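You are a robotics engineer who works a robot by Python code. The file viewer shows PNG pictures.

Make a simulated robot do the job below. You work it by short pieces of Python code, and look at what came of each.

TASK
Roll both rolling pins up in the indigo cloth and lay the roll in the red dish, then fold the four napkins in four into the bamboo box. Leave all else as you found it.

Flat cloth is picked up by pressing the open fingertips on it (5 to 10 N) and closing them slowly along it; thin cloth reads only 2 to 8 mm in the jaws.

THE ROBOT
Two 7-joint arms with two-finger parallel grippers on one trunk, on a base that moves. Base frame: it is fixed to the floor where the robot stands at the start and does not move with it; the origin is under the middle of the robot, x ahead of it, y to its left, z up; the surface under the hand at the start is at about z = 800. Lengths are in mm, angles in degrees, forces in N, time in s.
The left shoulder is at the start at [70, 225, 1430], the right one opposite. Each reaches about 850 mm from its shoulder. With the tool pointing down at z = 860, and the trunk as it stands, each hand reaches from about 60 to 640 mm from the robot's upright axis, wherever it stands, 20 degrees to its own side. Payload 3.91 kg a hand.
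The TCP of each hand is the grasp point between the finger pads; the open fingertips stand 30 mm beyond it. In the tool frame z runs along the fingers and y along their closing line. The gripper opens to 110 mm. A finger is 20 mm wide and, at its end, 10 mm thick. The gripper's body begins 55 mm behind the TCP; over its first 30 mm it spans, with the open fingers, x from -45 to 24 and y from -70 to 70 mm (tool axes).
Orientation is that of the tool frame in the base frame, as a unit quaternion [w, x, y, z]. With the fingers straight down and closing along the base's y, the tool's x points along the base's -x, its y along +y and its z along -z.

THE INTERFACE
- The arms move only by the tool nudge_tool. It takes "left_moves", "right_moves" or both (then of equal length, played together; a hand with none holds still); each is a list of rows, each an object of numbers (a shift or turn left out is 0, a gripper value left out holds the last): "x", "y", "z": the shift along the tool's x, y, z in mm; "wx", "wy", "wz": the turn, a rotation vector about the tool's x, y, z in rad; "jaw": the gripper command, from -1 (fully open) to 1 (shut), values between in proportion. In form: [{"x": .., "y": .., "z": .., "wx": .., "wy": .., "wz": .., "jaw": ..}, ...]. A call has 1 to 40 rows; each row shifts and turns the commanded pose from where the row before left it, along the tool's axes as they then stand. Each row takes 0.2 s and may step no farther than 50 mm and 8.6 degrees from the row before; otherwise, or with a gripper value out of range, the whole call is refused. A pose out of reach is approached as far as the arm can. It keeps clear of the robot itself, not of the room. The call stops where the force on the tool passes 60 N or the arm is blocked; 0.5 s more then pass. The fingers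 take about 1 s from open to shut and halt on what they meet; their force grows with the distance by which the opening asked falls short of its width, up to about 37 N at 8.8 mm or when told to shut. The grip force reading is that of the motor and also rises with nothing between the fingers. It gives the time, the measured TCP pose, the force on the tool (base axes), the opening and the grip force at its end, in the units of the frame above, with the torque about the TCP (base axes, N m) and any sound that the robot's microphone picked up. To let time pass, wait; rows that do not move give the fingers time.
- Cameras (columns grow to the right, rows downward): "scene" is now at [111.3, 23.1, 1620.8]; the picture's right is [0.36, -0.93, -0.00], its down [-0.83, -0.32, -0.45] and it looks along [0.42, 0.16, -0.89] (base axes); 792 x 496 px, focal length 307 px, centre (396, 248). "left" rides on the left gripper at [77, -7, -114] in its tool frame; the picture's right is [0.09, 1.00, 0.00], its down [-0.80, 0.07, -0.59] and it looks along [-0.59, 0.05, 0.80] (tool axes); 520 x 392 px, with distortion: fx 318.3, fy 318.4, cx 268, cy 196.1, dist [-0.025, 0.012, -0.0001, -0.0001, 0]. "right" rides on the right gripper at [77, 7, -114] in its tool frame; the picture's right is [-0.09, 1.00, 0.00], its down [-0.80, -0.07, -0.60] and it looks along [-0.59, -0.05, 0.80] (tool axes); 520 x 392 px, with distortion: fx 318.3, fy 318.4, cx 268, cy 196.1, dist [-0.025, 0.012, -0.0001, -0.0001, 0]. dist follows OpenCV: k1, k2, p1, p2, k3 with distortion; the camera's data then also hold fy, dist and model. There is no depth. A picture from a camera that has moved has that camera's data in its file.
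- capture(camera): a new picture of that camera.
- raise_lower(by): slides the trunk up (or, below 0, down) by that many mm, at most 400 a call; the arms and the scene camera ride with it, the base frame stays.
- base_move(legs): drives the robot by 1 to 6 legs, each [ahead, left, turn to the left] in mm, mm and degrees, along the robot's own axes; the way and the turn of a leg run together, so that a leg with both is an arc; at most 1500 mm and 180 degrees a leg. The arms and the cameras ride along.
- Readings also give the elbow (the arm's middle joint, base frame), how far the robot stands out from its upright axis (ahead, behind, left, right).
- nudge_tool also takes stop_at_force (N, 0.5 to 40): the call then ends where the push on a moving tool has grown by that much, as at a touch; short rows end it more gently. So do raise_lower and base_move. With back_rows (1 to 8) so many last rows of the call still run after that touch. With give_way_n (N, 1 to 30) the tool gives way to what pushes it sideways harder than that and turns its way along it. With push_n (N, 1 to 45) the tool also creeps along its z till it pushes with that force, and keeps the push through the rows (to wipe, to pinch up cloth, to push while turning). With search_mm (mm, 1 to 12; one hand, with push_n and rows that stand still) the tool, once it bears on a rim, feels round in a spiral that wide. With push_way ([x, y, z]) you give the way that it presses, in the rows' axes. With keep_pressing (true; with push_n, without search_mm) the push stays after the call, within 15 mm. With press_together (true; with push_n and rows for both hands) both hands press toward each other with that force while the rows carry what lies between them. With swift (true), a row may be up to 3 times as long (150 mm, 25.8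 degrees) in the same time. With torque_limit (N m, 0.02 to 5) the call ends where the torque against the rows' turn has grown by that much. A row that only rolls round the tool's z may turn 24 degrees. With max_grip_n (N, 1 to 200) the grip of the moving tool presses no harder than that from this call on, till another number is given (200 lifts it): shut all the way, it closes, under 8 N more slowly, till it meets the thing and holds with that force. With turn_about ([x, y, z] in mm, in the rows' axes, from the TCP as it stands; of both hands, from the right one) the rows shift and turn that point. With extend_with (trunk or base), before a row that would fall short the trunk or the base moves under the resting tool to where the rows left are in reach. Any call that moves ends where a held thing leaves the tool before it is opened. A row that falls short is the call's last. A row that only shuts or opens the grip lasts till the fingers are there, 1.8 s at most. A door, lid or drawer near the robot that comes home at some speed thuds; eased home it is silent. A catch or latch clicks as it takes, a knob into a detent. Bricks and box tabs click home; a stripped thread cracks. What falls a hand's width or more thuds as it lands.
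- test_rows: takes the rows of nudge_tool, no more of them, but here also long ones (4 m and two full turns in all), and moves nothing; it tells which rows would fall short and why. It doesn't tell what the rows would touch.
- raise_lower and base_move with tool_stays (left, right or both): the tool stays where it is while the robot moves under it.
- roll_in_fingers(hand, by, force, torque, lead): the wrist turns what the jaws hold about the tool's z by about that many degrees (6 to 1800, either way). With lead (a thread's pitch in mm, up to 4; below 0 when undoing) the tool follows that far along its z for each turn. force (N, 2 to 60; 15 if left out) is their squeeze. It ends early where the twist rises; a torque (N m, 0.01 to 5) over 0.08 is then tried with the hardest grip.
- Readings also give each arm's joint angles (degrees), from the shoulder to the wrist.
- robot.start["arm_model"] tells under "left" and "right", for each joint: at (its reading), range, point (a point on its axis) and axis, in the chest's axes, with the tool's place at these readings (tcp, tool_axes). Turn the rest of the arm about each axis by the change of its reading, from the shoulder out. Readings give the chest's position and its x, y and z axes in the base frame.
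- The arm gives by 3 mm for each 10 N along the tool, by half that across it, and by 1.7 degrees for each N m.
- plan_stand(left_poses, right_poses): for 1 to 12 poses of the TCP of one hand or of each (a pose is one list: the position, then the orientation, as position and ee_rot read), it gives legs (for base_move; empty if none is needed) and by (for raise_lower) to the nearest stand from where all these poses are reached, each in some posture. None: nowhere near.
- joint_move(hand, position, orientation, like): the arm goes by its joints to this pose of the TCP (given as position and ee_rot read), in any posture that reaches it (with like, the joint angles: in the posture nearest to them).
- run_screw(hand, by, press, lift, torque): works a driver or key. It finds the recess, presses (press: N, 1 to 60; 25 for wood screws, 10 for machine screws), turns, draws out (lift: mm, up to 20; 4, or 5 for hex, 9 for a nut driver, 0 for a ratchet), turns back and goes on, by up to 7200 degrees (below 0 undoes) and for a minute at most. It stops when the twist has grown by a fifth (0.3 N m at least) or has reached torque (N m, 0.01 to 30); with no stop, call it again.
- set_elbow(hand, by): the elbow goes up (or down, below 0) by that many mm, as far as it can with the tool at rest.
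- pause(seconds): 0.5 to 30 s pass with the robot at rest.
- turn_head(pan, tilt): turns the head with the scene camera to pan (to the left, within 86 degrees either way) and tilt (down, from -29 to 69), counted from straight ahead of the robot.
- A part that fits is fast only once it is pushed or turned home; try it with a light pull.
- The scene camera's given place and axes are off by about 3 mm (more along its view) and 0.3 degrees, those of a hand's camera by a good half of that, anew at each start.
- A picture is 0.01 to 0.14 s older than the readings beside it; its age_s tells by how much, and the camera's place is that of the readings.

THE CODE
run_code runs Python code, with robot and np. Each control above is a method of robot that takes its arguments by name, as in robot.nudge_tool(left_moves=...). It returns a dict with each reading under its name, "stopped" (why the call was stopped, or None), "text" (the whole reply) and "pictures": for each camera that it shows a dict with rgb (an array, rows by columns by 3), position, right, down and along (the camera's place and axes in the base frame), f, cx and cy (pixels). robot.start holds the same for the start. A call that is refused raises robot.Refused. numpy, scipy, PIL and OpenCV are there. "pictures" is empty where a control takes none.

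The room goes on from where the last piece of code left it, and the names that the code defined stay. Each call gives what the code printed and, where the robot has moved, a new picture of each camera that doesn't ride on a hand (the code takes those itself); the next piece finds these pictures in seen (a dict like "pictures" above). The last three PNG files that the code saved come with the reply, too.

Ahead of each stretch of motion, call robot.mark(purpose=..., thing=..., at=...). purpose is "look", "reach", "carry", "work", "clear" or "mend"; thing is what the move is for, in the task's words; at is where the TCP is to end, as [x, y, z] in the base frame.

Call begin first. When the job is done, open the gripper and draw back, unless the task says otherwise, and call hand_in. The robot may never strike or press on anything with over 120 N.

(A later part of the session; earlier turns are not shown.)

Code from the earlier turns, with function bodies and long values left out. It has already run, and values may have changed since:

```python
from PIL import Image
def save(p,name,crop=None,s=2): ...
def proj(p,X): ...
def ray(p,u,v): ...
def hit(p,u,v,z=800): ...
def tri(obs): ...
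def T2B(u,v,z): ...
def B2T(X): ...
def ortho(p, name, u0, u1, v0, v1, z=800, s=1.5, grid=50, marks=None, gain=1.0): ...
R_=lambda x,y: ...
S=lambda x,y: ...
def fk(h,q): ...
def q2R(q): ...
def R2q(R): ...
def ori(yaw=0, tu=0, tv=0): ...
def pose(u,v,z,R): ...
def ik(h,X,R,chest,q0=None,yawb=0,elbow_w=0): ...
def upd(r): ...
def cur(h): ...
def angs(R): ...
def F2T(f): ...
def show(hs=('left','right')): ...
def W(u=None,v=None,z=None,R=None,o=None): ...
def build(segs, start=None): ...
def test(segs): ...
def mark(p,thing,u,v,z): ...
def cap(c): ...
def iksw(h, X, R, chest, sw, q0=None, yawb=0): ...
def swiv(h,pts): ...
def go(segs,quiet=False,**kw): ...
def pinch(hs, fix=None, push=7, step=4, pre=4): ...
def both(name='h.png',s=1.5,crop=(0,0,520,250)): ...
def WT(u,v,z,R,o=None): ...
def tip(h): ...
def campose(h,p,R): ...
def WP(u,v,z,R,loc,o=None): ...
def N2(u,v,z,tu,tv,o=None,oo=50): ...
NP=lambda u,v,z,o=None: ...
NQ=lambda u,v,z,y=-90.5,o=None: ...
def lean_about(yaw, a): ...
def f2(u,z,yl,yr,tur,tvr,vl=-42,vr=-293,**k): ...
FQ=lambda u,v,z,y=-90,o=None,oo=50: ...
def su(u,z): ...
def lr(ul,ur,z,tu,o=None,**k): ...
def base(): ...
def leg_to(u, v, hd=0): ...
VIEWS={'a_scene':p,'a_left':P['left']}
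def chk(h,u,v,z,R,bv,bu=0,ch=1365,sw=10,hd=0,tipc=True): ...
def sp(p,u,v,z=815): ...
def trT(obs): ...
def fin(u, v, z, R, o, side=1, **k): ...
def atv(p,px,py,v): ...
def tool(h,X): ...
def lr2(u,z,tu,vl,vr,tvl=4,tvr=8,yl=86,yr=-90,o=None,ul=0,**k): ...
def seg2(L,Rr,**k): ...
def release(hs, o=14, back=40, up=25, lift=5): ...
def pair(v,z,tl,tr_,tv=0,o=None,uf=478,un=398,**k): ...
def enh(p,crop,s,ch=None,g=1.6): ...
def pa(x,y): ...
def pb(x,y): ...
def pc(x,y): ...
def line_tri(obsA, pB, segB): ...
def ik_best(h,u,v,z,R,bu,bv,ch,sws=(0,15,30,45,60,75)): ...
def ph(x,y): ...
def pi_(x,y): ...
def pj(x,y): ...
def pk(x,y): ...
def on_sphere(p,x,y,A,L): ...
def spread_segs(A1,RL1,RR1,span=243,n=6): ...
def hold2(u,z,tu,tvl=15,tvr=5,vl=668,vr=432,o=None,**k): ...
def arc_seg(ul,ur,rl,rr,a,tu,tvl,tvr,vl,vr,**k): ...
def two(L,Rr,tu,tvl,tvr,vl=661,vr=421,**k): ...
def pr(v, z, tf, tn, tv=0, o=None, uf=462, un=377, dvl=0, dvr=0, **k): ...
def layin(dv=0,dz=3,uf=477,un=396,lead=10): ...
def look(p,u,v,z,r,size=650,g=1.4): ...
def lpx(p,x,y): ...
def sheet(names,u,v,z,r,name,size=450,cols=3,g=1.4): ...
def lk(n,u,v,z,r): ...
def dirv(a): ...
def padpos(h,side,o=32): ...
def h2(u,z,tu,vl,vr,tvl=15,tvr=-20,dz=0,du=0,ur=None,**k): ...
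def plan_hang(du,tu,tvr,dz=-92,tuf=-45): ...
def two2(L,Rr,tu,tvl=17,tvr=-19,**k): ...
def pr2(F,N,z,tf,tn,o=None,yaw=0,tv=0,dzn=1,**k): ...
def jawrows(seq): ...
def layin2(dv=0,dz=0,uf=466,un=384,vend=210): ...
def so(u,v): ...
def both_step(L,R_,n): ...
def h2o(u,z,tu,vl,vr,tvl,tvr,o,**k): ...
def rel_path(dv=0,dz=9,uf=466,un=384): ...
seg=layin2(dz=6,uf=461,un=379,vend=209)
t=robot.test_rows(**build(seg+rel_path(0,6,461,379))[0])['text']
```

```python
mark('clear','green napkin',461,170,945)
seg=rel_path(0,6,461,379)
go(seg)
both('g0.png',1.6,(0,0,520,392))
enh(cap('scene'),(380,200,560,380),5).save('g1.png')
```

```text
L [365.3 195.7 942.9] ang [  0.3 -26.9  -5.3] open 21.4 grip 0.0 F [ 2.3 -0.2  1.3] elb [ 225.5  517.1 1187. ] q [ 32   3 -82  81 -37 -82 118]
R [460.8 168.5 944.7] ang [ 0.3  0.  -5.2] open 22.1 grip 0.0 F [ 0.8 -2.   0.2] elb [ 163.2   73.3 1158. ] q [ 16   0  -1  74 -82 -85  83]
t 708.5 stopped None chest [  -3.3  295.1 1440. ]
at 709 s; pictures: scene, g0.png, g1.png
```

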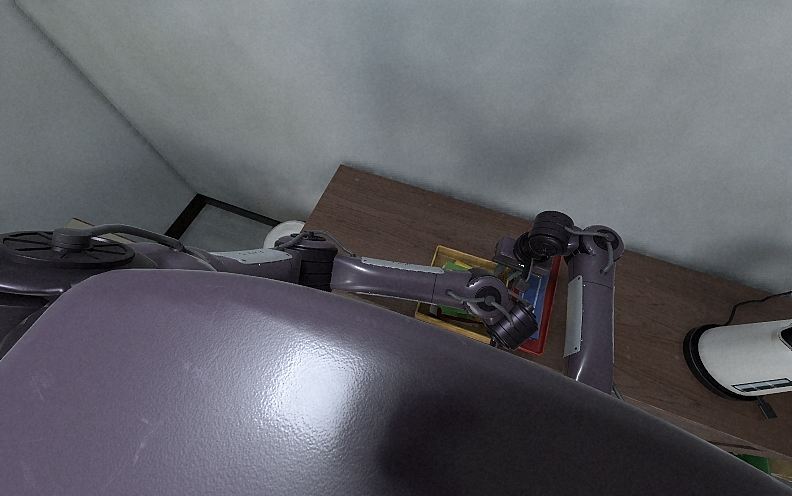

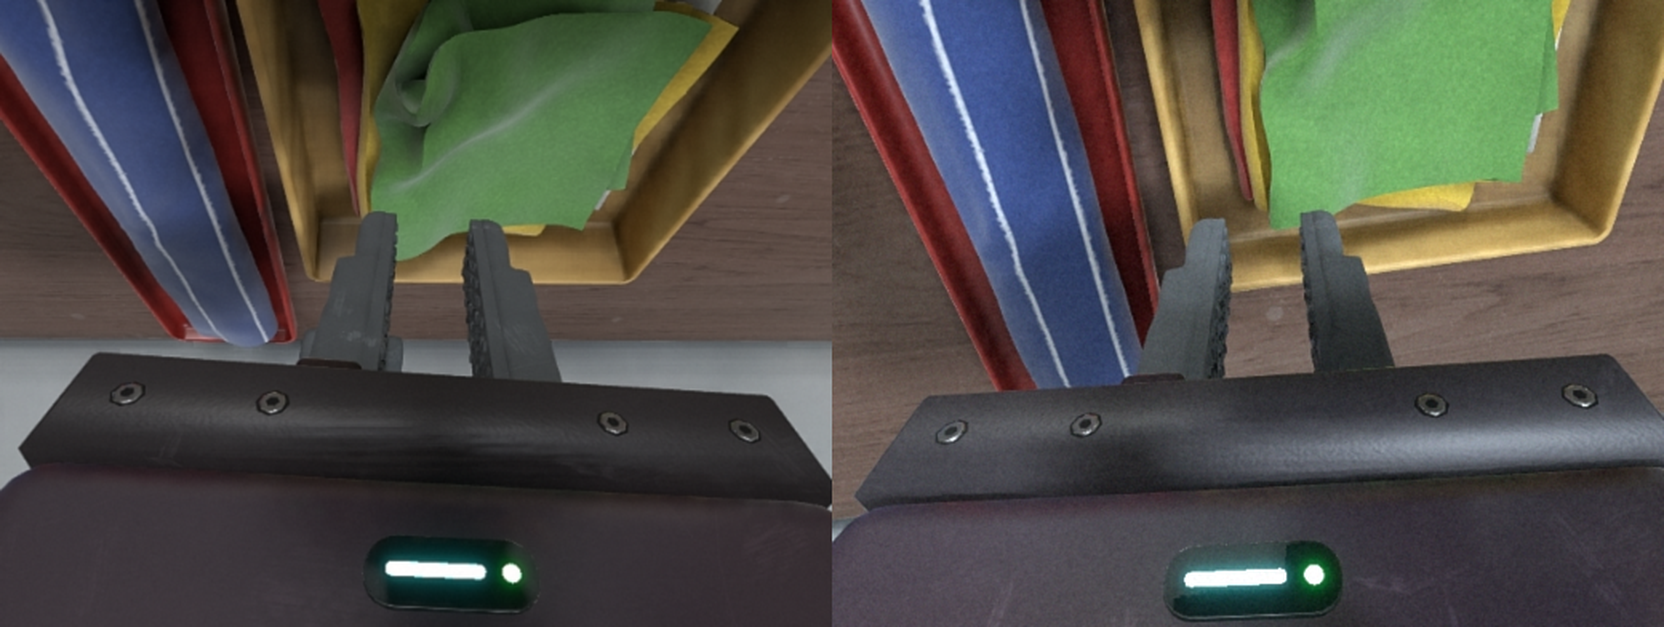

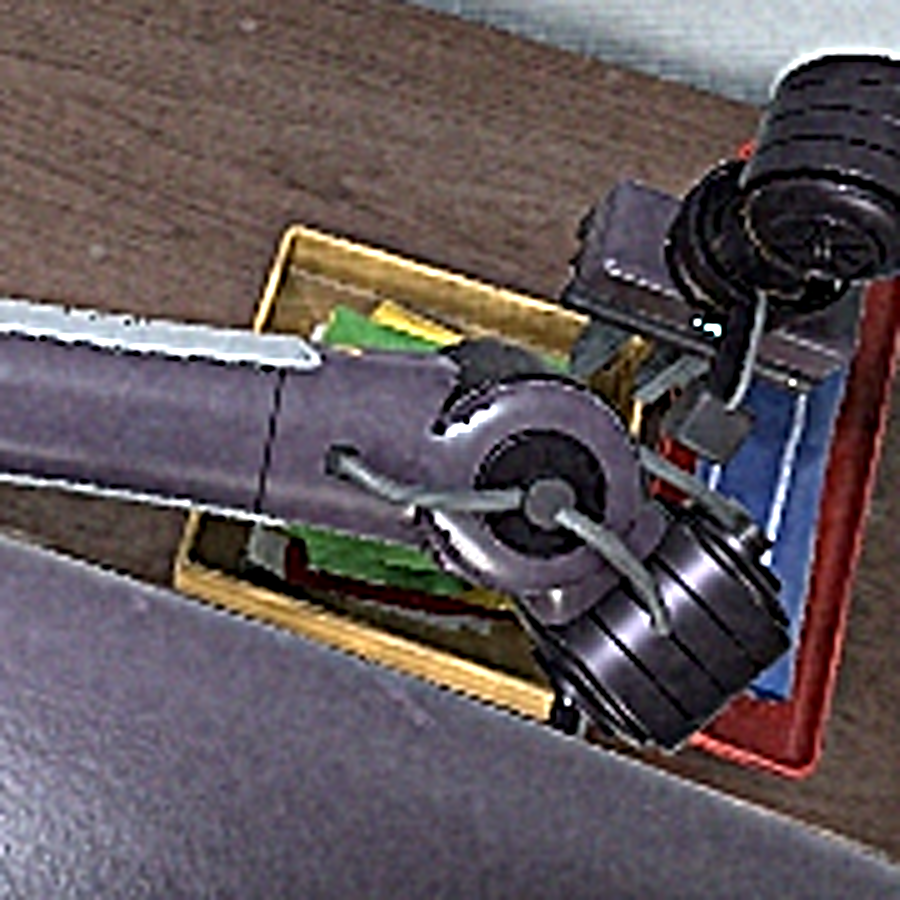

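```python
pl,pr_,ps=cap('left'),cap('right'),cap('scene')
VIEWS['z1_left'],VIEWS['z1_right'],VIEWS['z1_scene']=pl,pr_,ps
enh(pl,(190,0,480,190),4).save('g0.png')
ortho(pl,'g1.png',320,520,140,350,z=842,s=4)
ortho(pr_,'g2.png',320,520,140,350,z=842,s=4)
```

```text
at 709 s; pictures: g0.png, g1.png, g2.png
```

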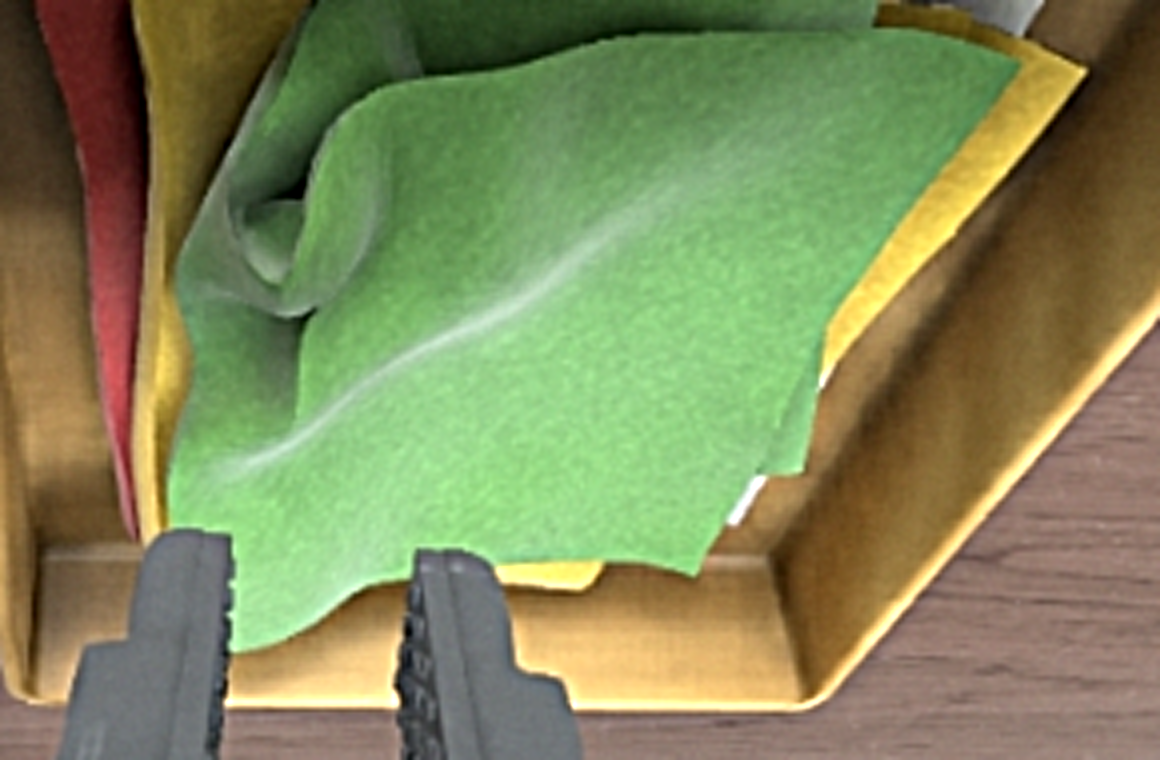

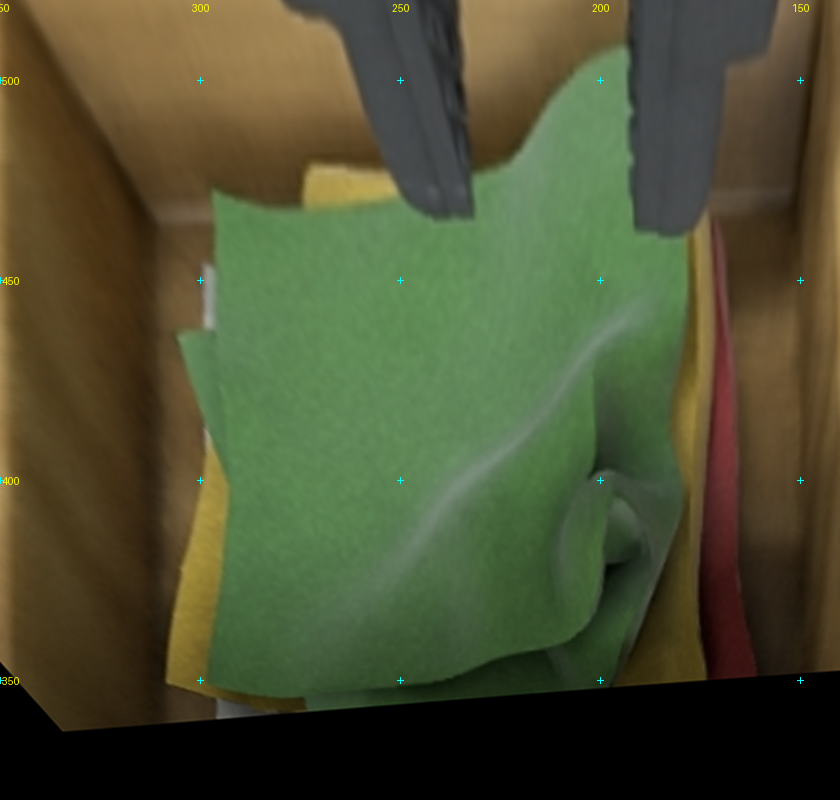

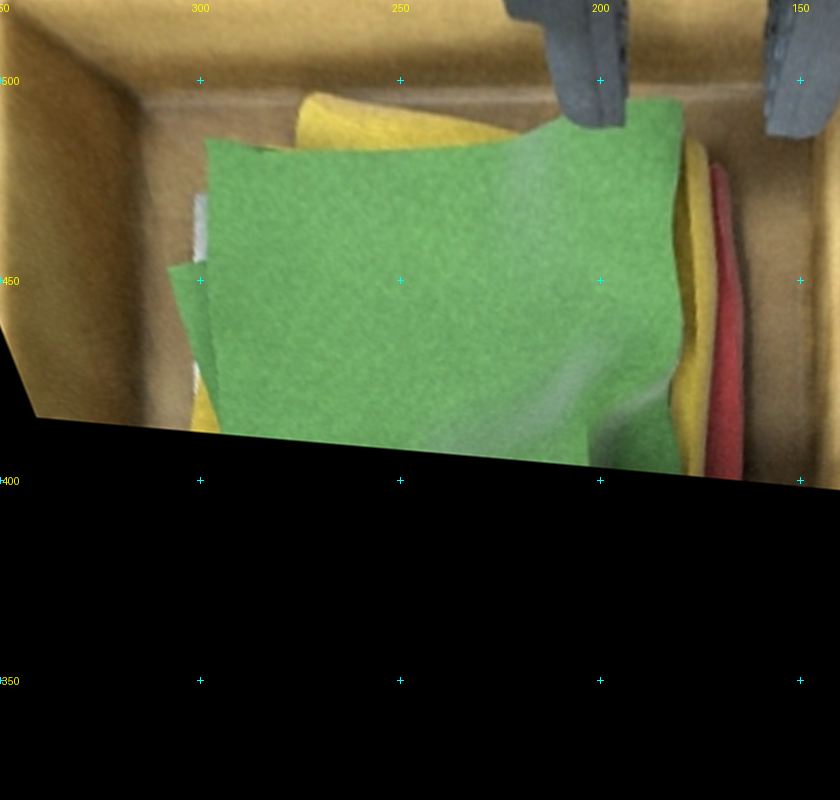

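```python
mark('clear','green napkin',325,275,955)
seg=[dict(left=WT(338,272,930,ori(-12,-22,2),30))]
print(robot.test_rows(**build(seg)[0])['text'])
go(seg)
pl2,ps2=cap('left'),cap('scene')
VIEWS['z2_left'],VIEWS['z2_scene']=pl2,ps2
enh(pl2,(60,0,420,240),3.2).save('g0.png')
ortho(pl2,'g1.png',320,520,140,350,z=842,s=4)
enh(ps2,(400,230,540,360),7).save('g2.png')
```

```text
every row is in reach
L [327.3 273.4 957.8] ang [-12.1 -22.3   2.1] open 30.4 grip 0.1 F [2.5 0.1 1.5] elb [ 194.8  613.4 1186. ] q [ 26  22 -76 103 -47 -77 112]
t 709.9 stopped None chest [  -3.1  295.6 1440. ]
at 710 s; pictures: scene, g0.png, g1.png, g2.png
```

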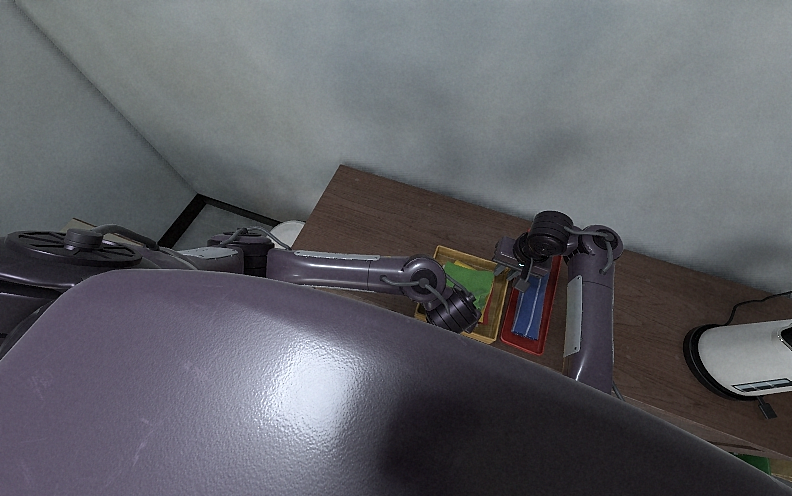

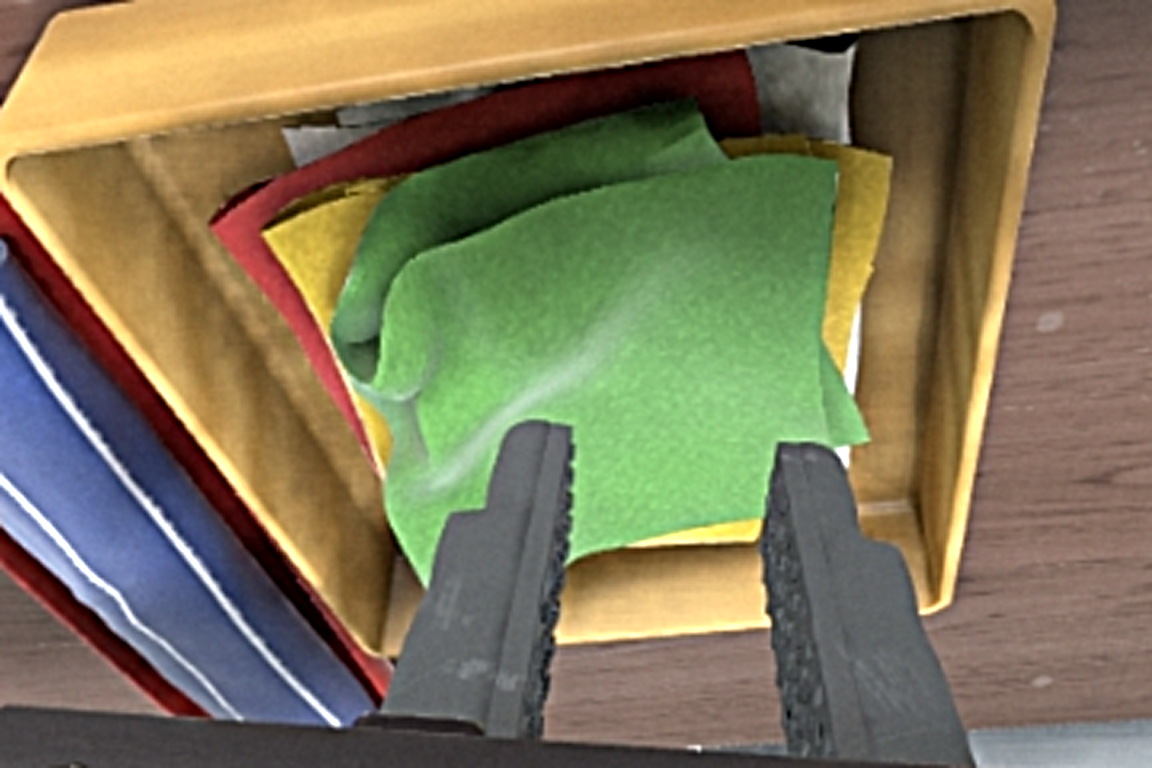

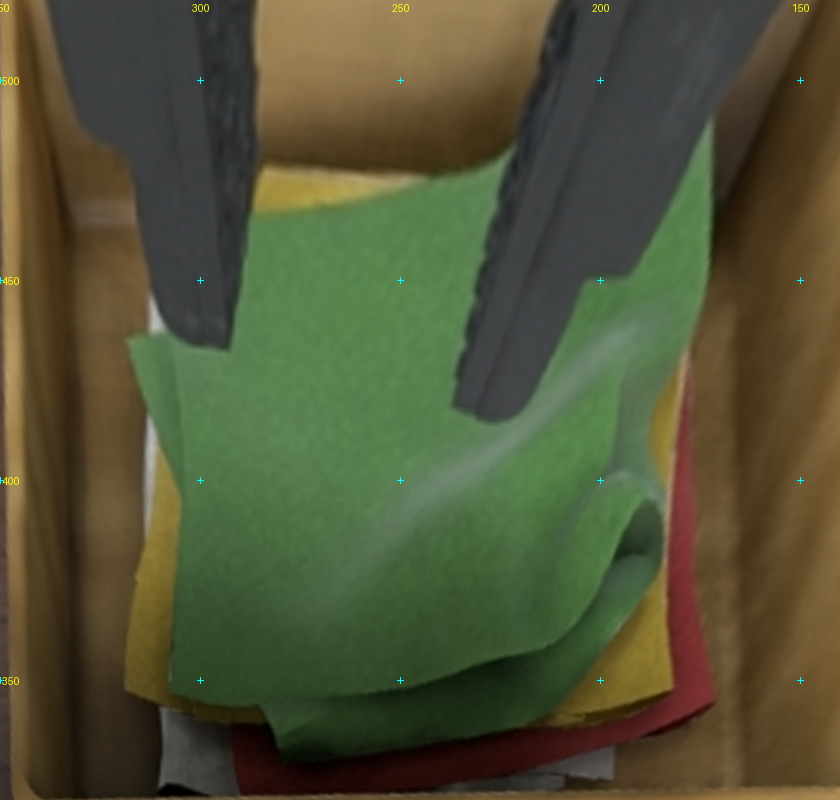

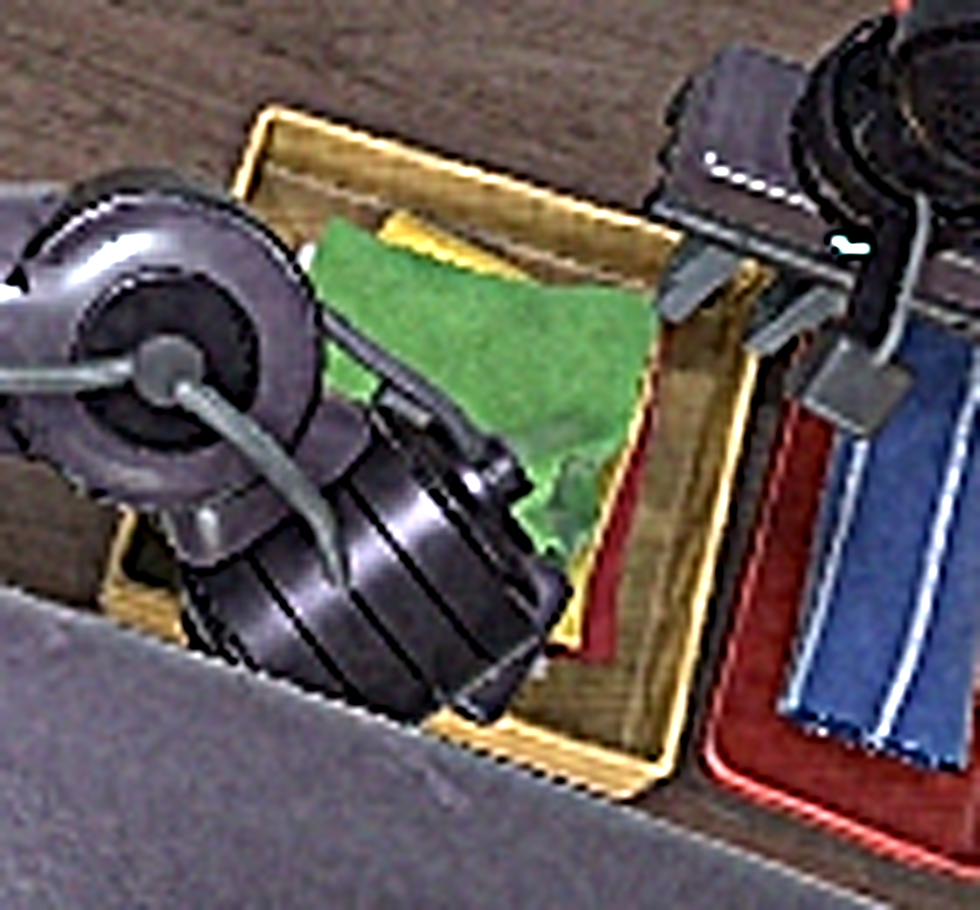

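```python
mark('work','press the green napkin fold flat',428,197,860)
seg=[dict(right=WT(428,197,872,ori(90,-4,-4),70),left=WT(310,400,945,ori(-50,-12,8),110),ramp=True)]
dn=[dict(right=WT(428,197,826,ori(90,-4,-4),70),left=W(),s=10)]
t=robot.test_rows(**build(seg+dn)[0])['text'];print(t,len(build(seg)[0]['left_moves']))
if 'short' not in t:
    go(seg)
    print(padpos('right',1,70),padpos('right',-1,70))
    both('g0.png',1.6,(0,0,520,392))
    ortho(cap('scene'),'g1.png',300,560,100,380,z=842,s=3)
```

```text
every row is in reach 12
L [304.4 404.  973.7] ang [-50.  -12.1   8. ] open 109.9 grip 0.1 F [ 0.6 -0.2  0.5] elb [ 185.5  734.6 1269. ] q [ 34  49 -78 119 -56 -51  86]
R [425.6 194.4 902.7] ang [90.  -4.1 -3.8] open 70.0 grip 0.1 F [ 0.8 -0.3 -1.4] elb [ 163.8  -14.9 1172. ] q [ 18  19 -36  79 -66 -61   8]
t 713.5 stopped None chest [  -3.6  296.9 1440.6]
[392.8 196.5 870.3] [462.6 196.3 875.4]
at 713 s; pictures: scene, g0.png, g1.png
```

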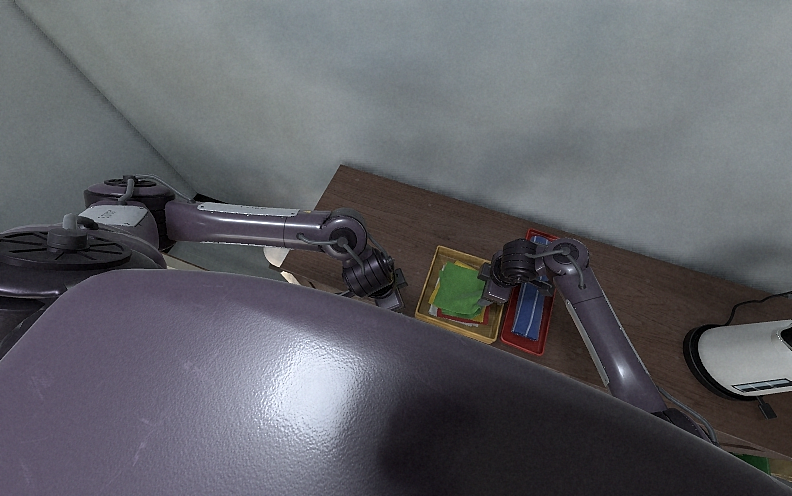

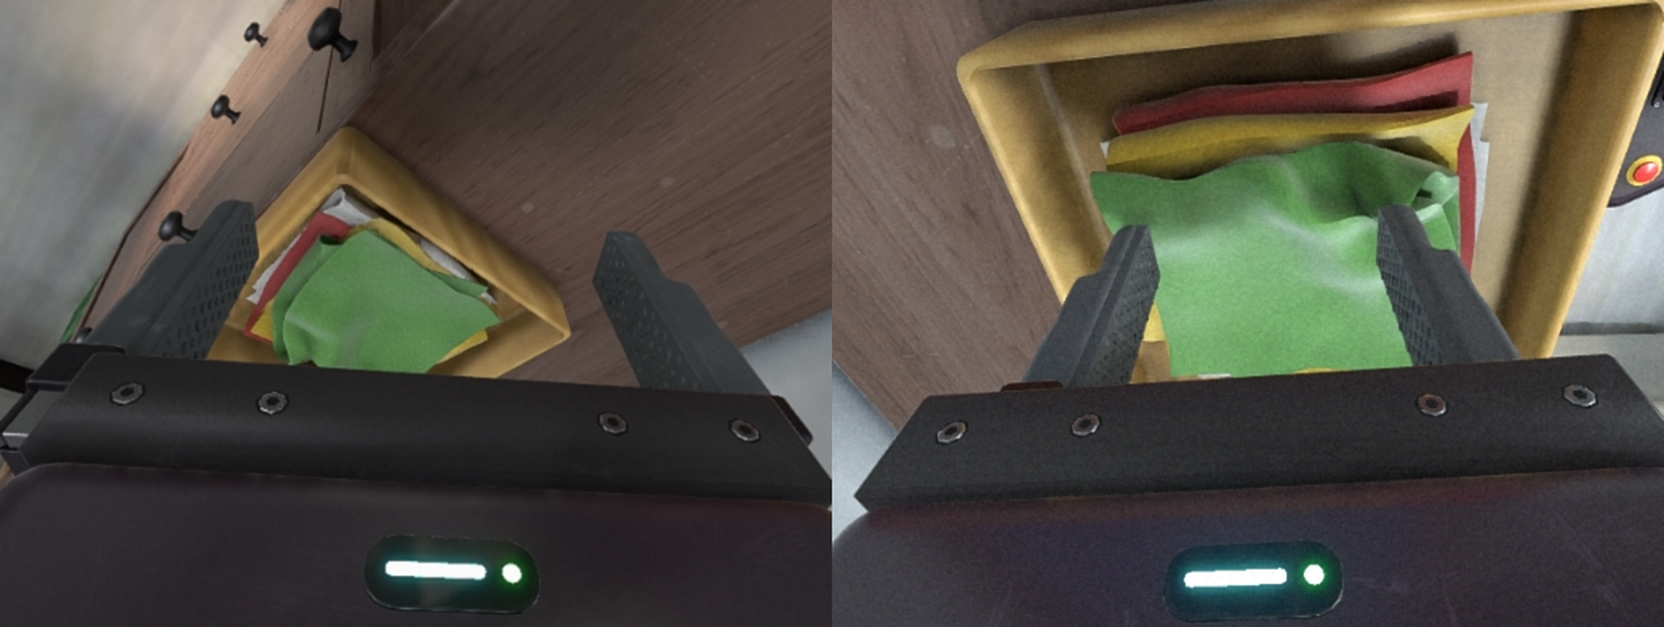

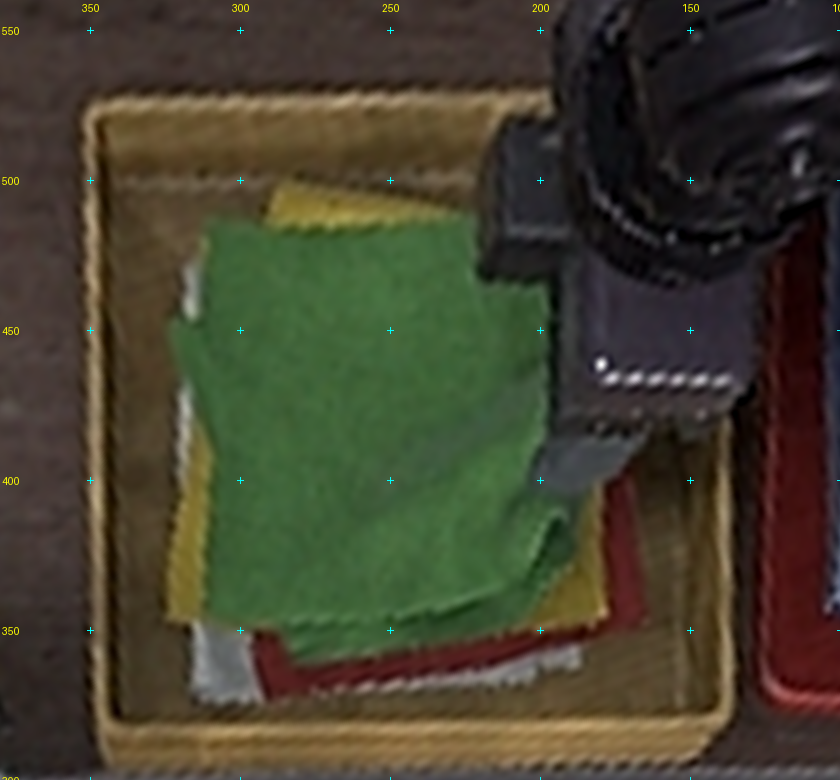

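```python
VIEWS['z3_left'],VIEWS['z3_right'],VIEWS['z3_scene']=cap('left'),cap('right'),cap('scene')
r=go([dict(right=WT(427,198,822,ori(90,-2,-3),70),s=8)],stop_at_force=6)
print(padpos('right',1,70),padpos('right',-1,70))
both('g0.png',1.6,(0,0,520,392))
```

```text
R [426.3 197.3 851.8] ang [90.1 -2.2 -3.1] open 70.0 grip 0.0 F [0.8 0.7 2. ] elb [ 175.4   -5.7 1174. ] q [ 20  17 -42  69 -54 -56  -1]
t 715.9 stopped None chest [  -3.7  297.1 1440.7]
[392.4 198.9 820.5] [462.4 199.  823.2]
at 716 s; pictures: scene, g0.png
```

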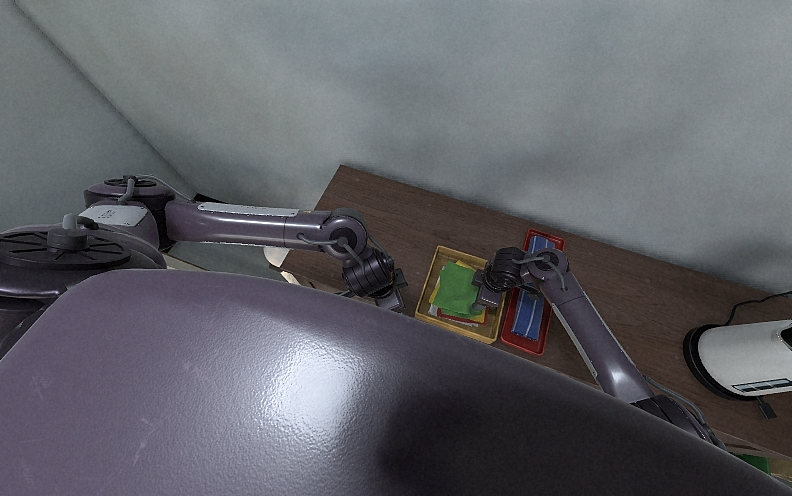

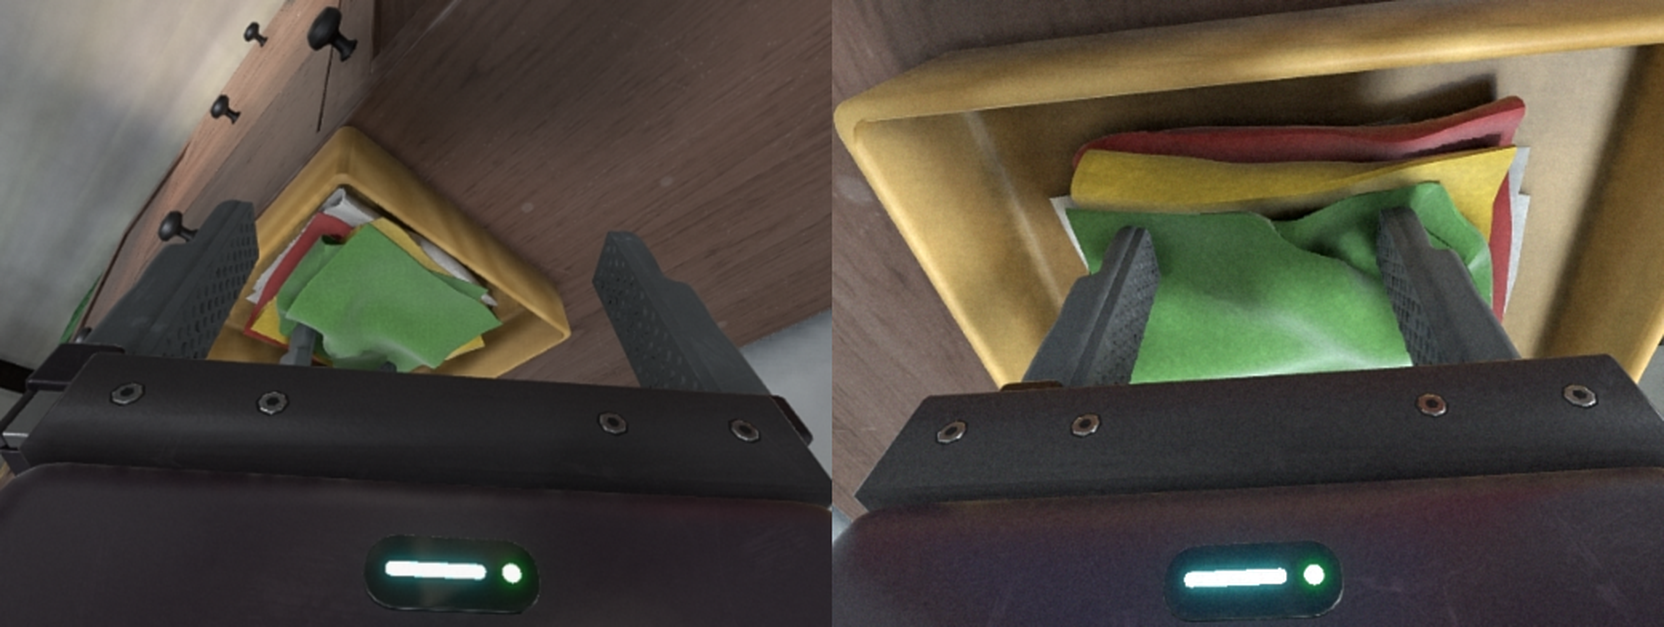

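```python
mark('clear','green napkin',415,150,985)
seg=[dict(right=WT(427,198,872,ori(90,-2,-3),70),s=13),dict(right=WT(418,160,955,ori(80,-6,-6),110),ramp=True)]
t=robot.test_rows(**build(seg)[0])['text'];print(t)
go(seg)
VIEWS['z4_left'],VIEWS['z4_right'],VIEWS['z4_scene']=cap('left'),cap('right'),cap('scene')
both('g0.png',1.6,(0,0,520,392))
ortho(VIEWS['z4_scene'],'g1.png',300,560,100,380,z=842,s=3)
ortho(VIEWS['z4_right'],'g2.png',320,520,140,350,z=842,s=4)
```

```text
every row is in reach
R [414.6 156.2 984.5] ang [80.1 -5.9 -6. ] open 109.6 grip 0.1 F [-0.   0.6 -0.9] elb [ 188.7  -85.  1217. ] q [ 27  34 -44  97 -84 -47  45]
t 718.0 stopped None chest [  -3.8  297.  1440.6]
at 718 s; pictures: scene, g0.png, g1.png, g2.png
```

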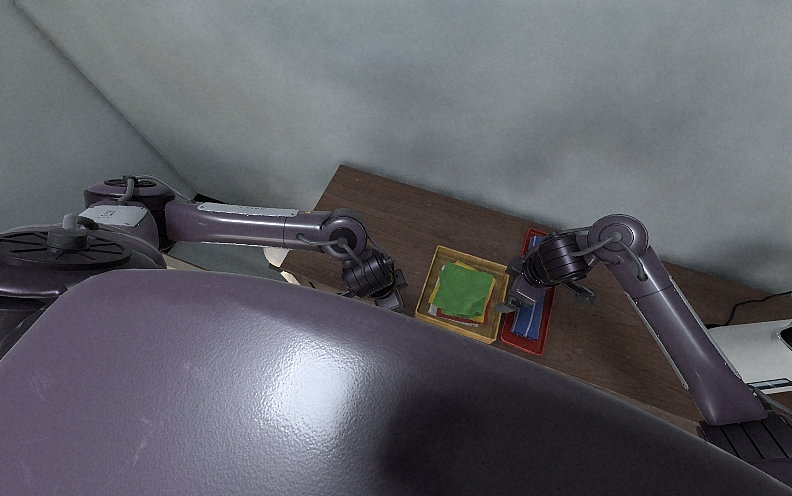

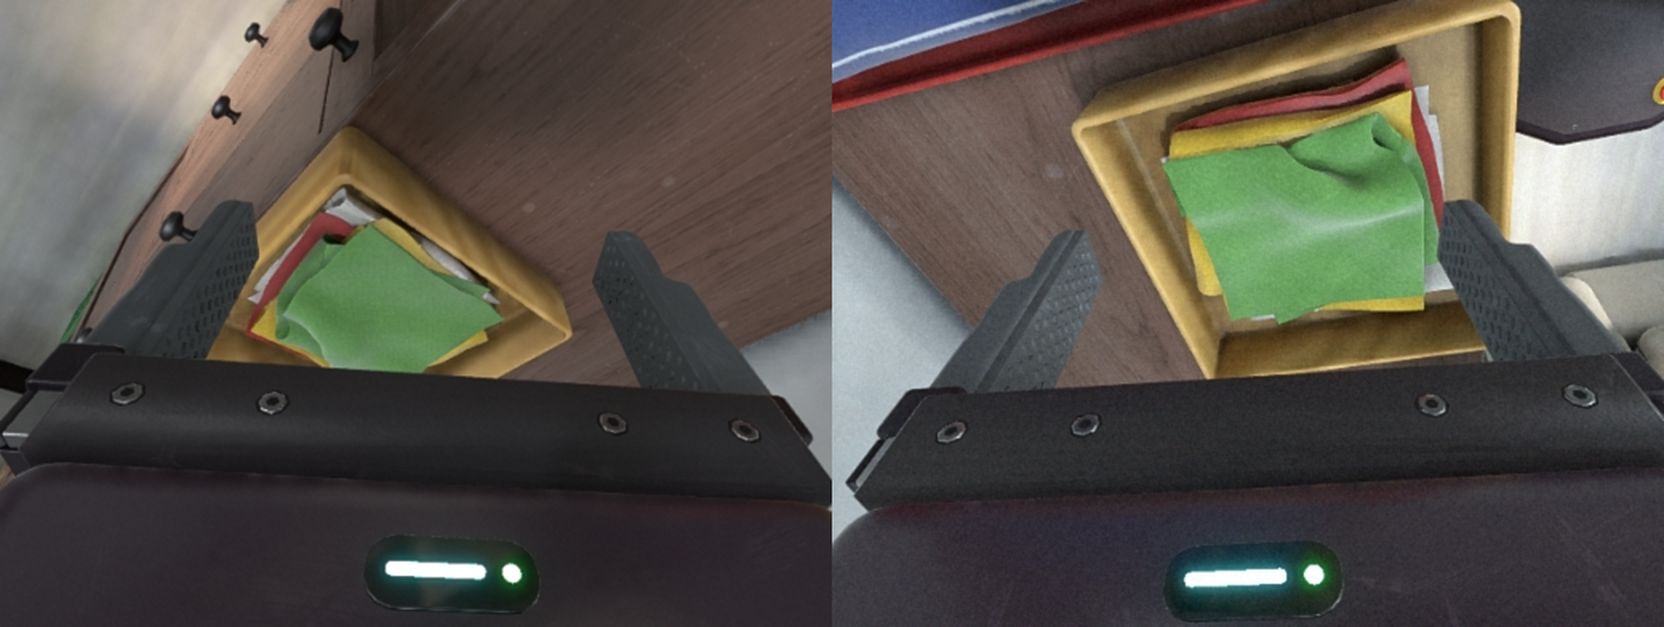

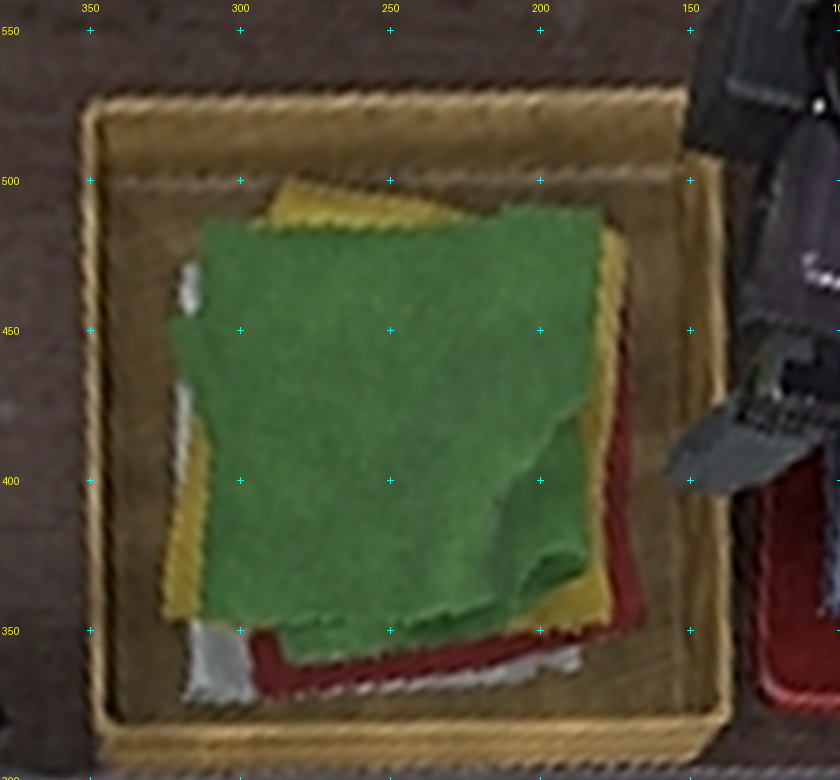

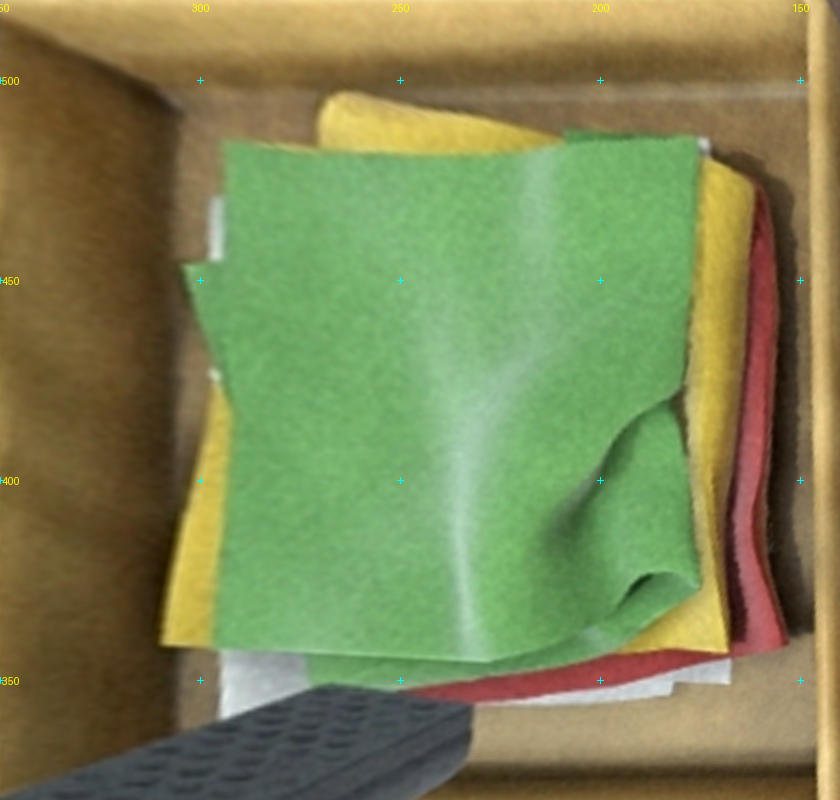

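```python
pl,pr_,ps=VIEWS['z4_left'],VIEWS['z4_right'],VIEWS['z4_scene']
enh(pr_,(190,30,400,220),5).save('g0.png')
enh(pl,(140,100,330,240),6).save('g1.png')
enh(ps,(420,245,510,335),10).save('g2.png')
print(B2T(pr_['position']),B2T(pl['position']),B2T(ps['position']))
```

```text
[ 383.9   70.2 1087.5] [ 227.4  472.3 1064.9] [ 105.3  319.2 1631.1]
at 718 s; pictures: g0.png, g1.png, g2.png
```

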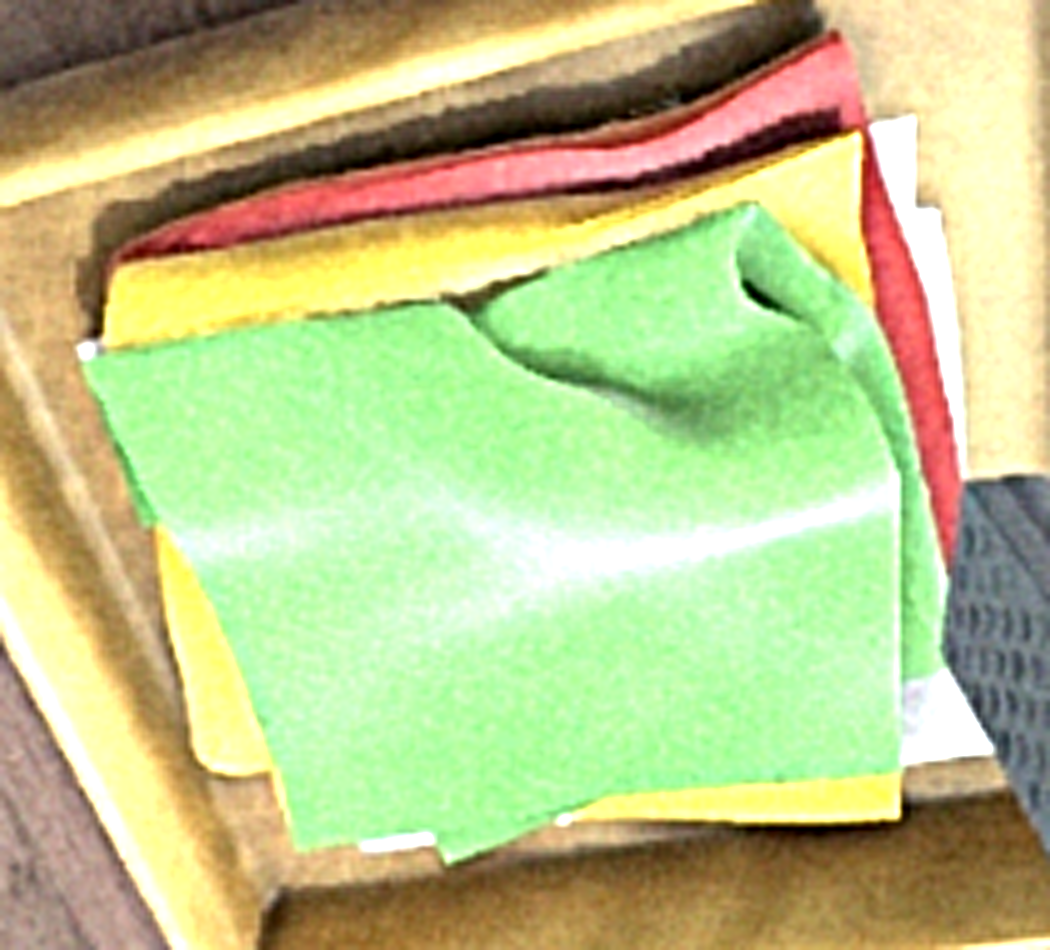

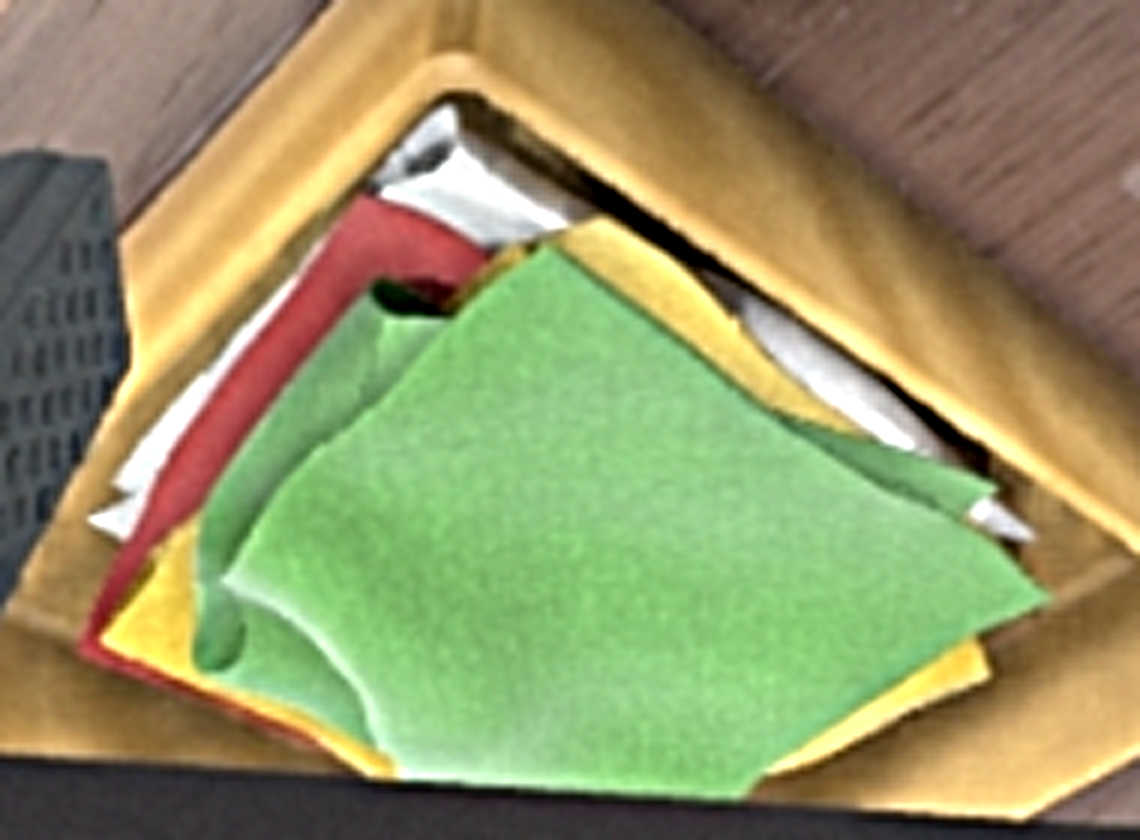

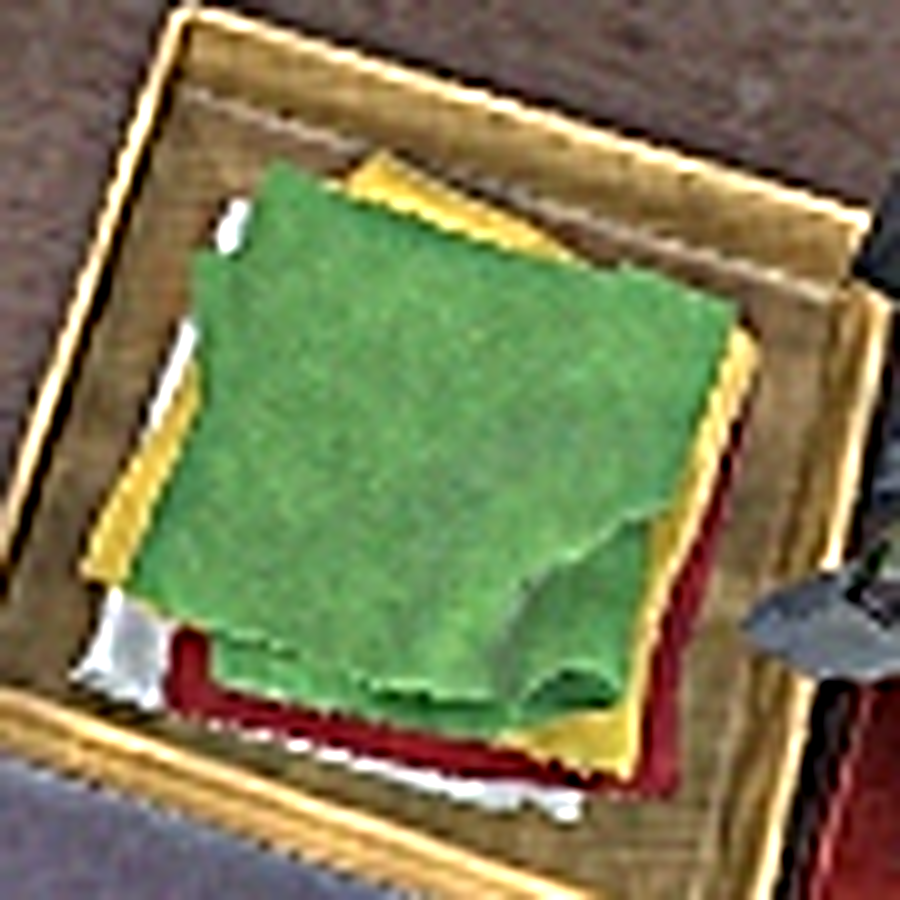

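```python
mark('clear','bamboo box and red dish',290,-30,1010)
seg=[dict(right=WT(295,-25,985,ori(55,-12,-6),110),left=WT(280,450,985,ori(-50,-14,8),110),s=35)]
t=robot.test_rows(**build(seg)[0])['text'];print(t)
if 'short' not in t:
    go(seg)
    ps=cap('scene')
    ortho(ps,'g1.png',290,700,-60,380,z=835,s=2.2)
    both('g0.png',1.6,(0,0,520,392))
    Image.fromarray(robot.start['pictures']['scene']['rgb']).save('g2.png')
```

```text
every row is in reach
L [ 273.1  453.5 1014. ] ang [-50.2 -14.1   8.3] open 109.9 grip 0.0 F [ 1.8 -1.7  1.7] elb [ 145.1  784.8 1322. ] q [ 32  65 -77 133 -51 -49  82]
R [ 288.1  -28.5 1013.4] ang [ 54.8 -11.8  -6.3] open 109.6 grip 0.1 F [0.3 0.5 0.2] elb [  73.6 -229.1 1442. ] q [  2  93 -47 127 -36 -22  57]
t 720.4 stopped None chest [  -5.2  295.7 1440.9]
at 720 s; pictures: scene, g1.png, g0.png, g2.png
```

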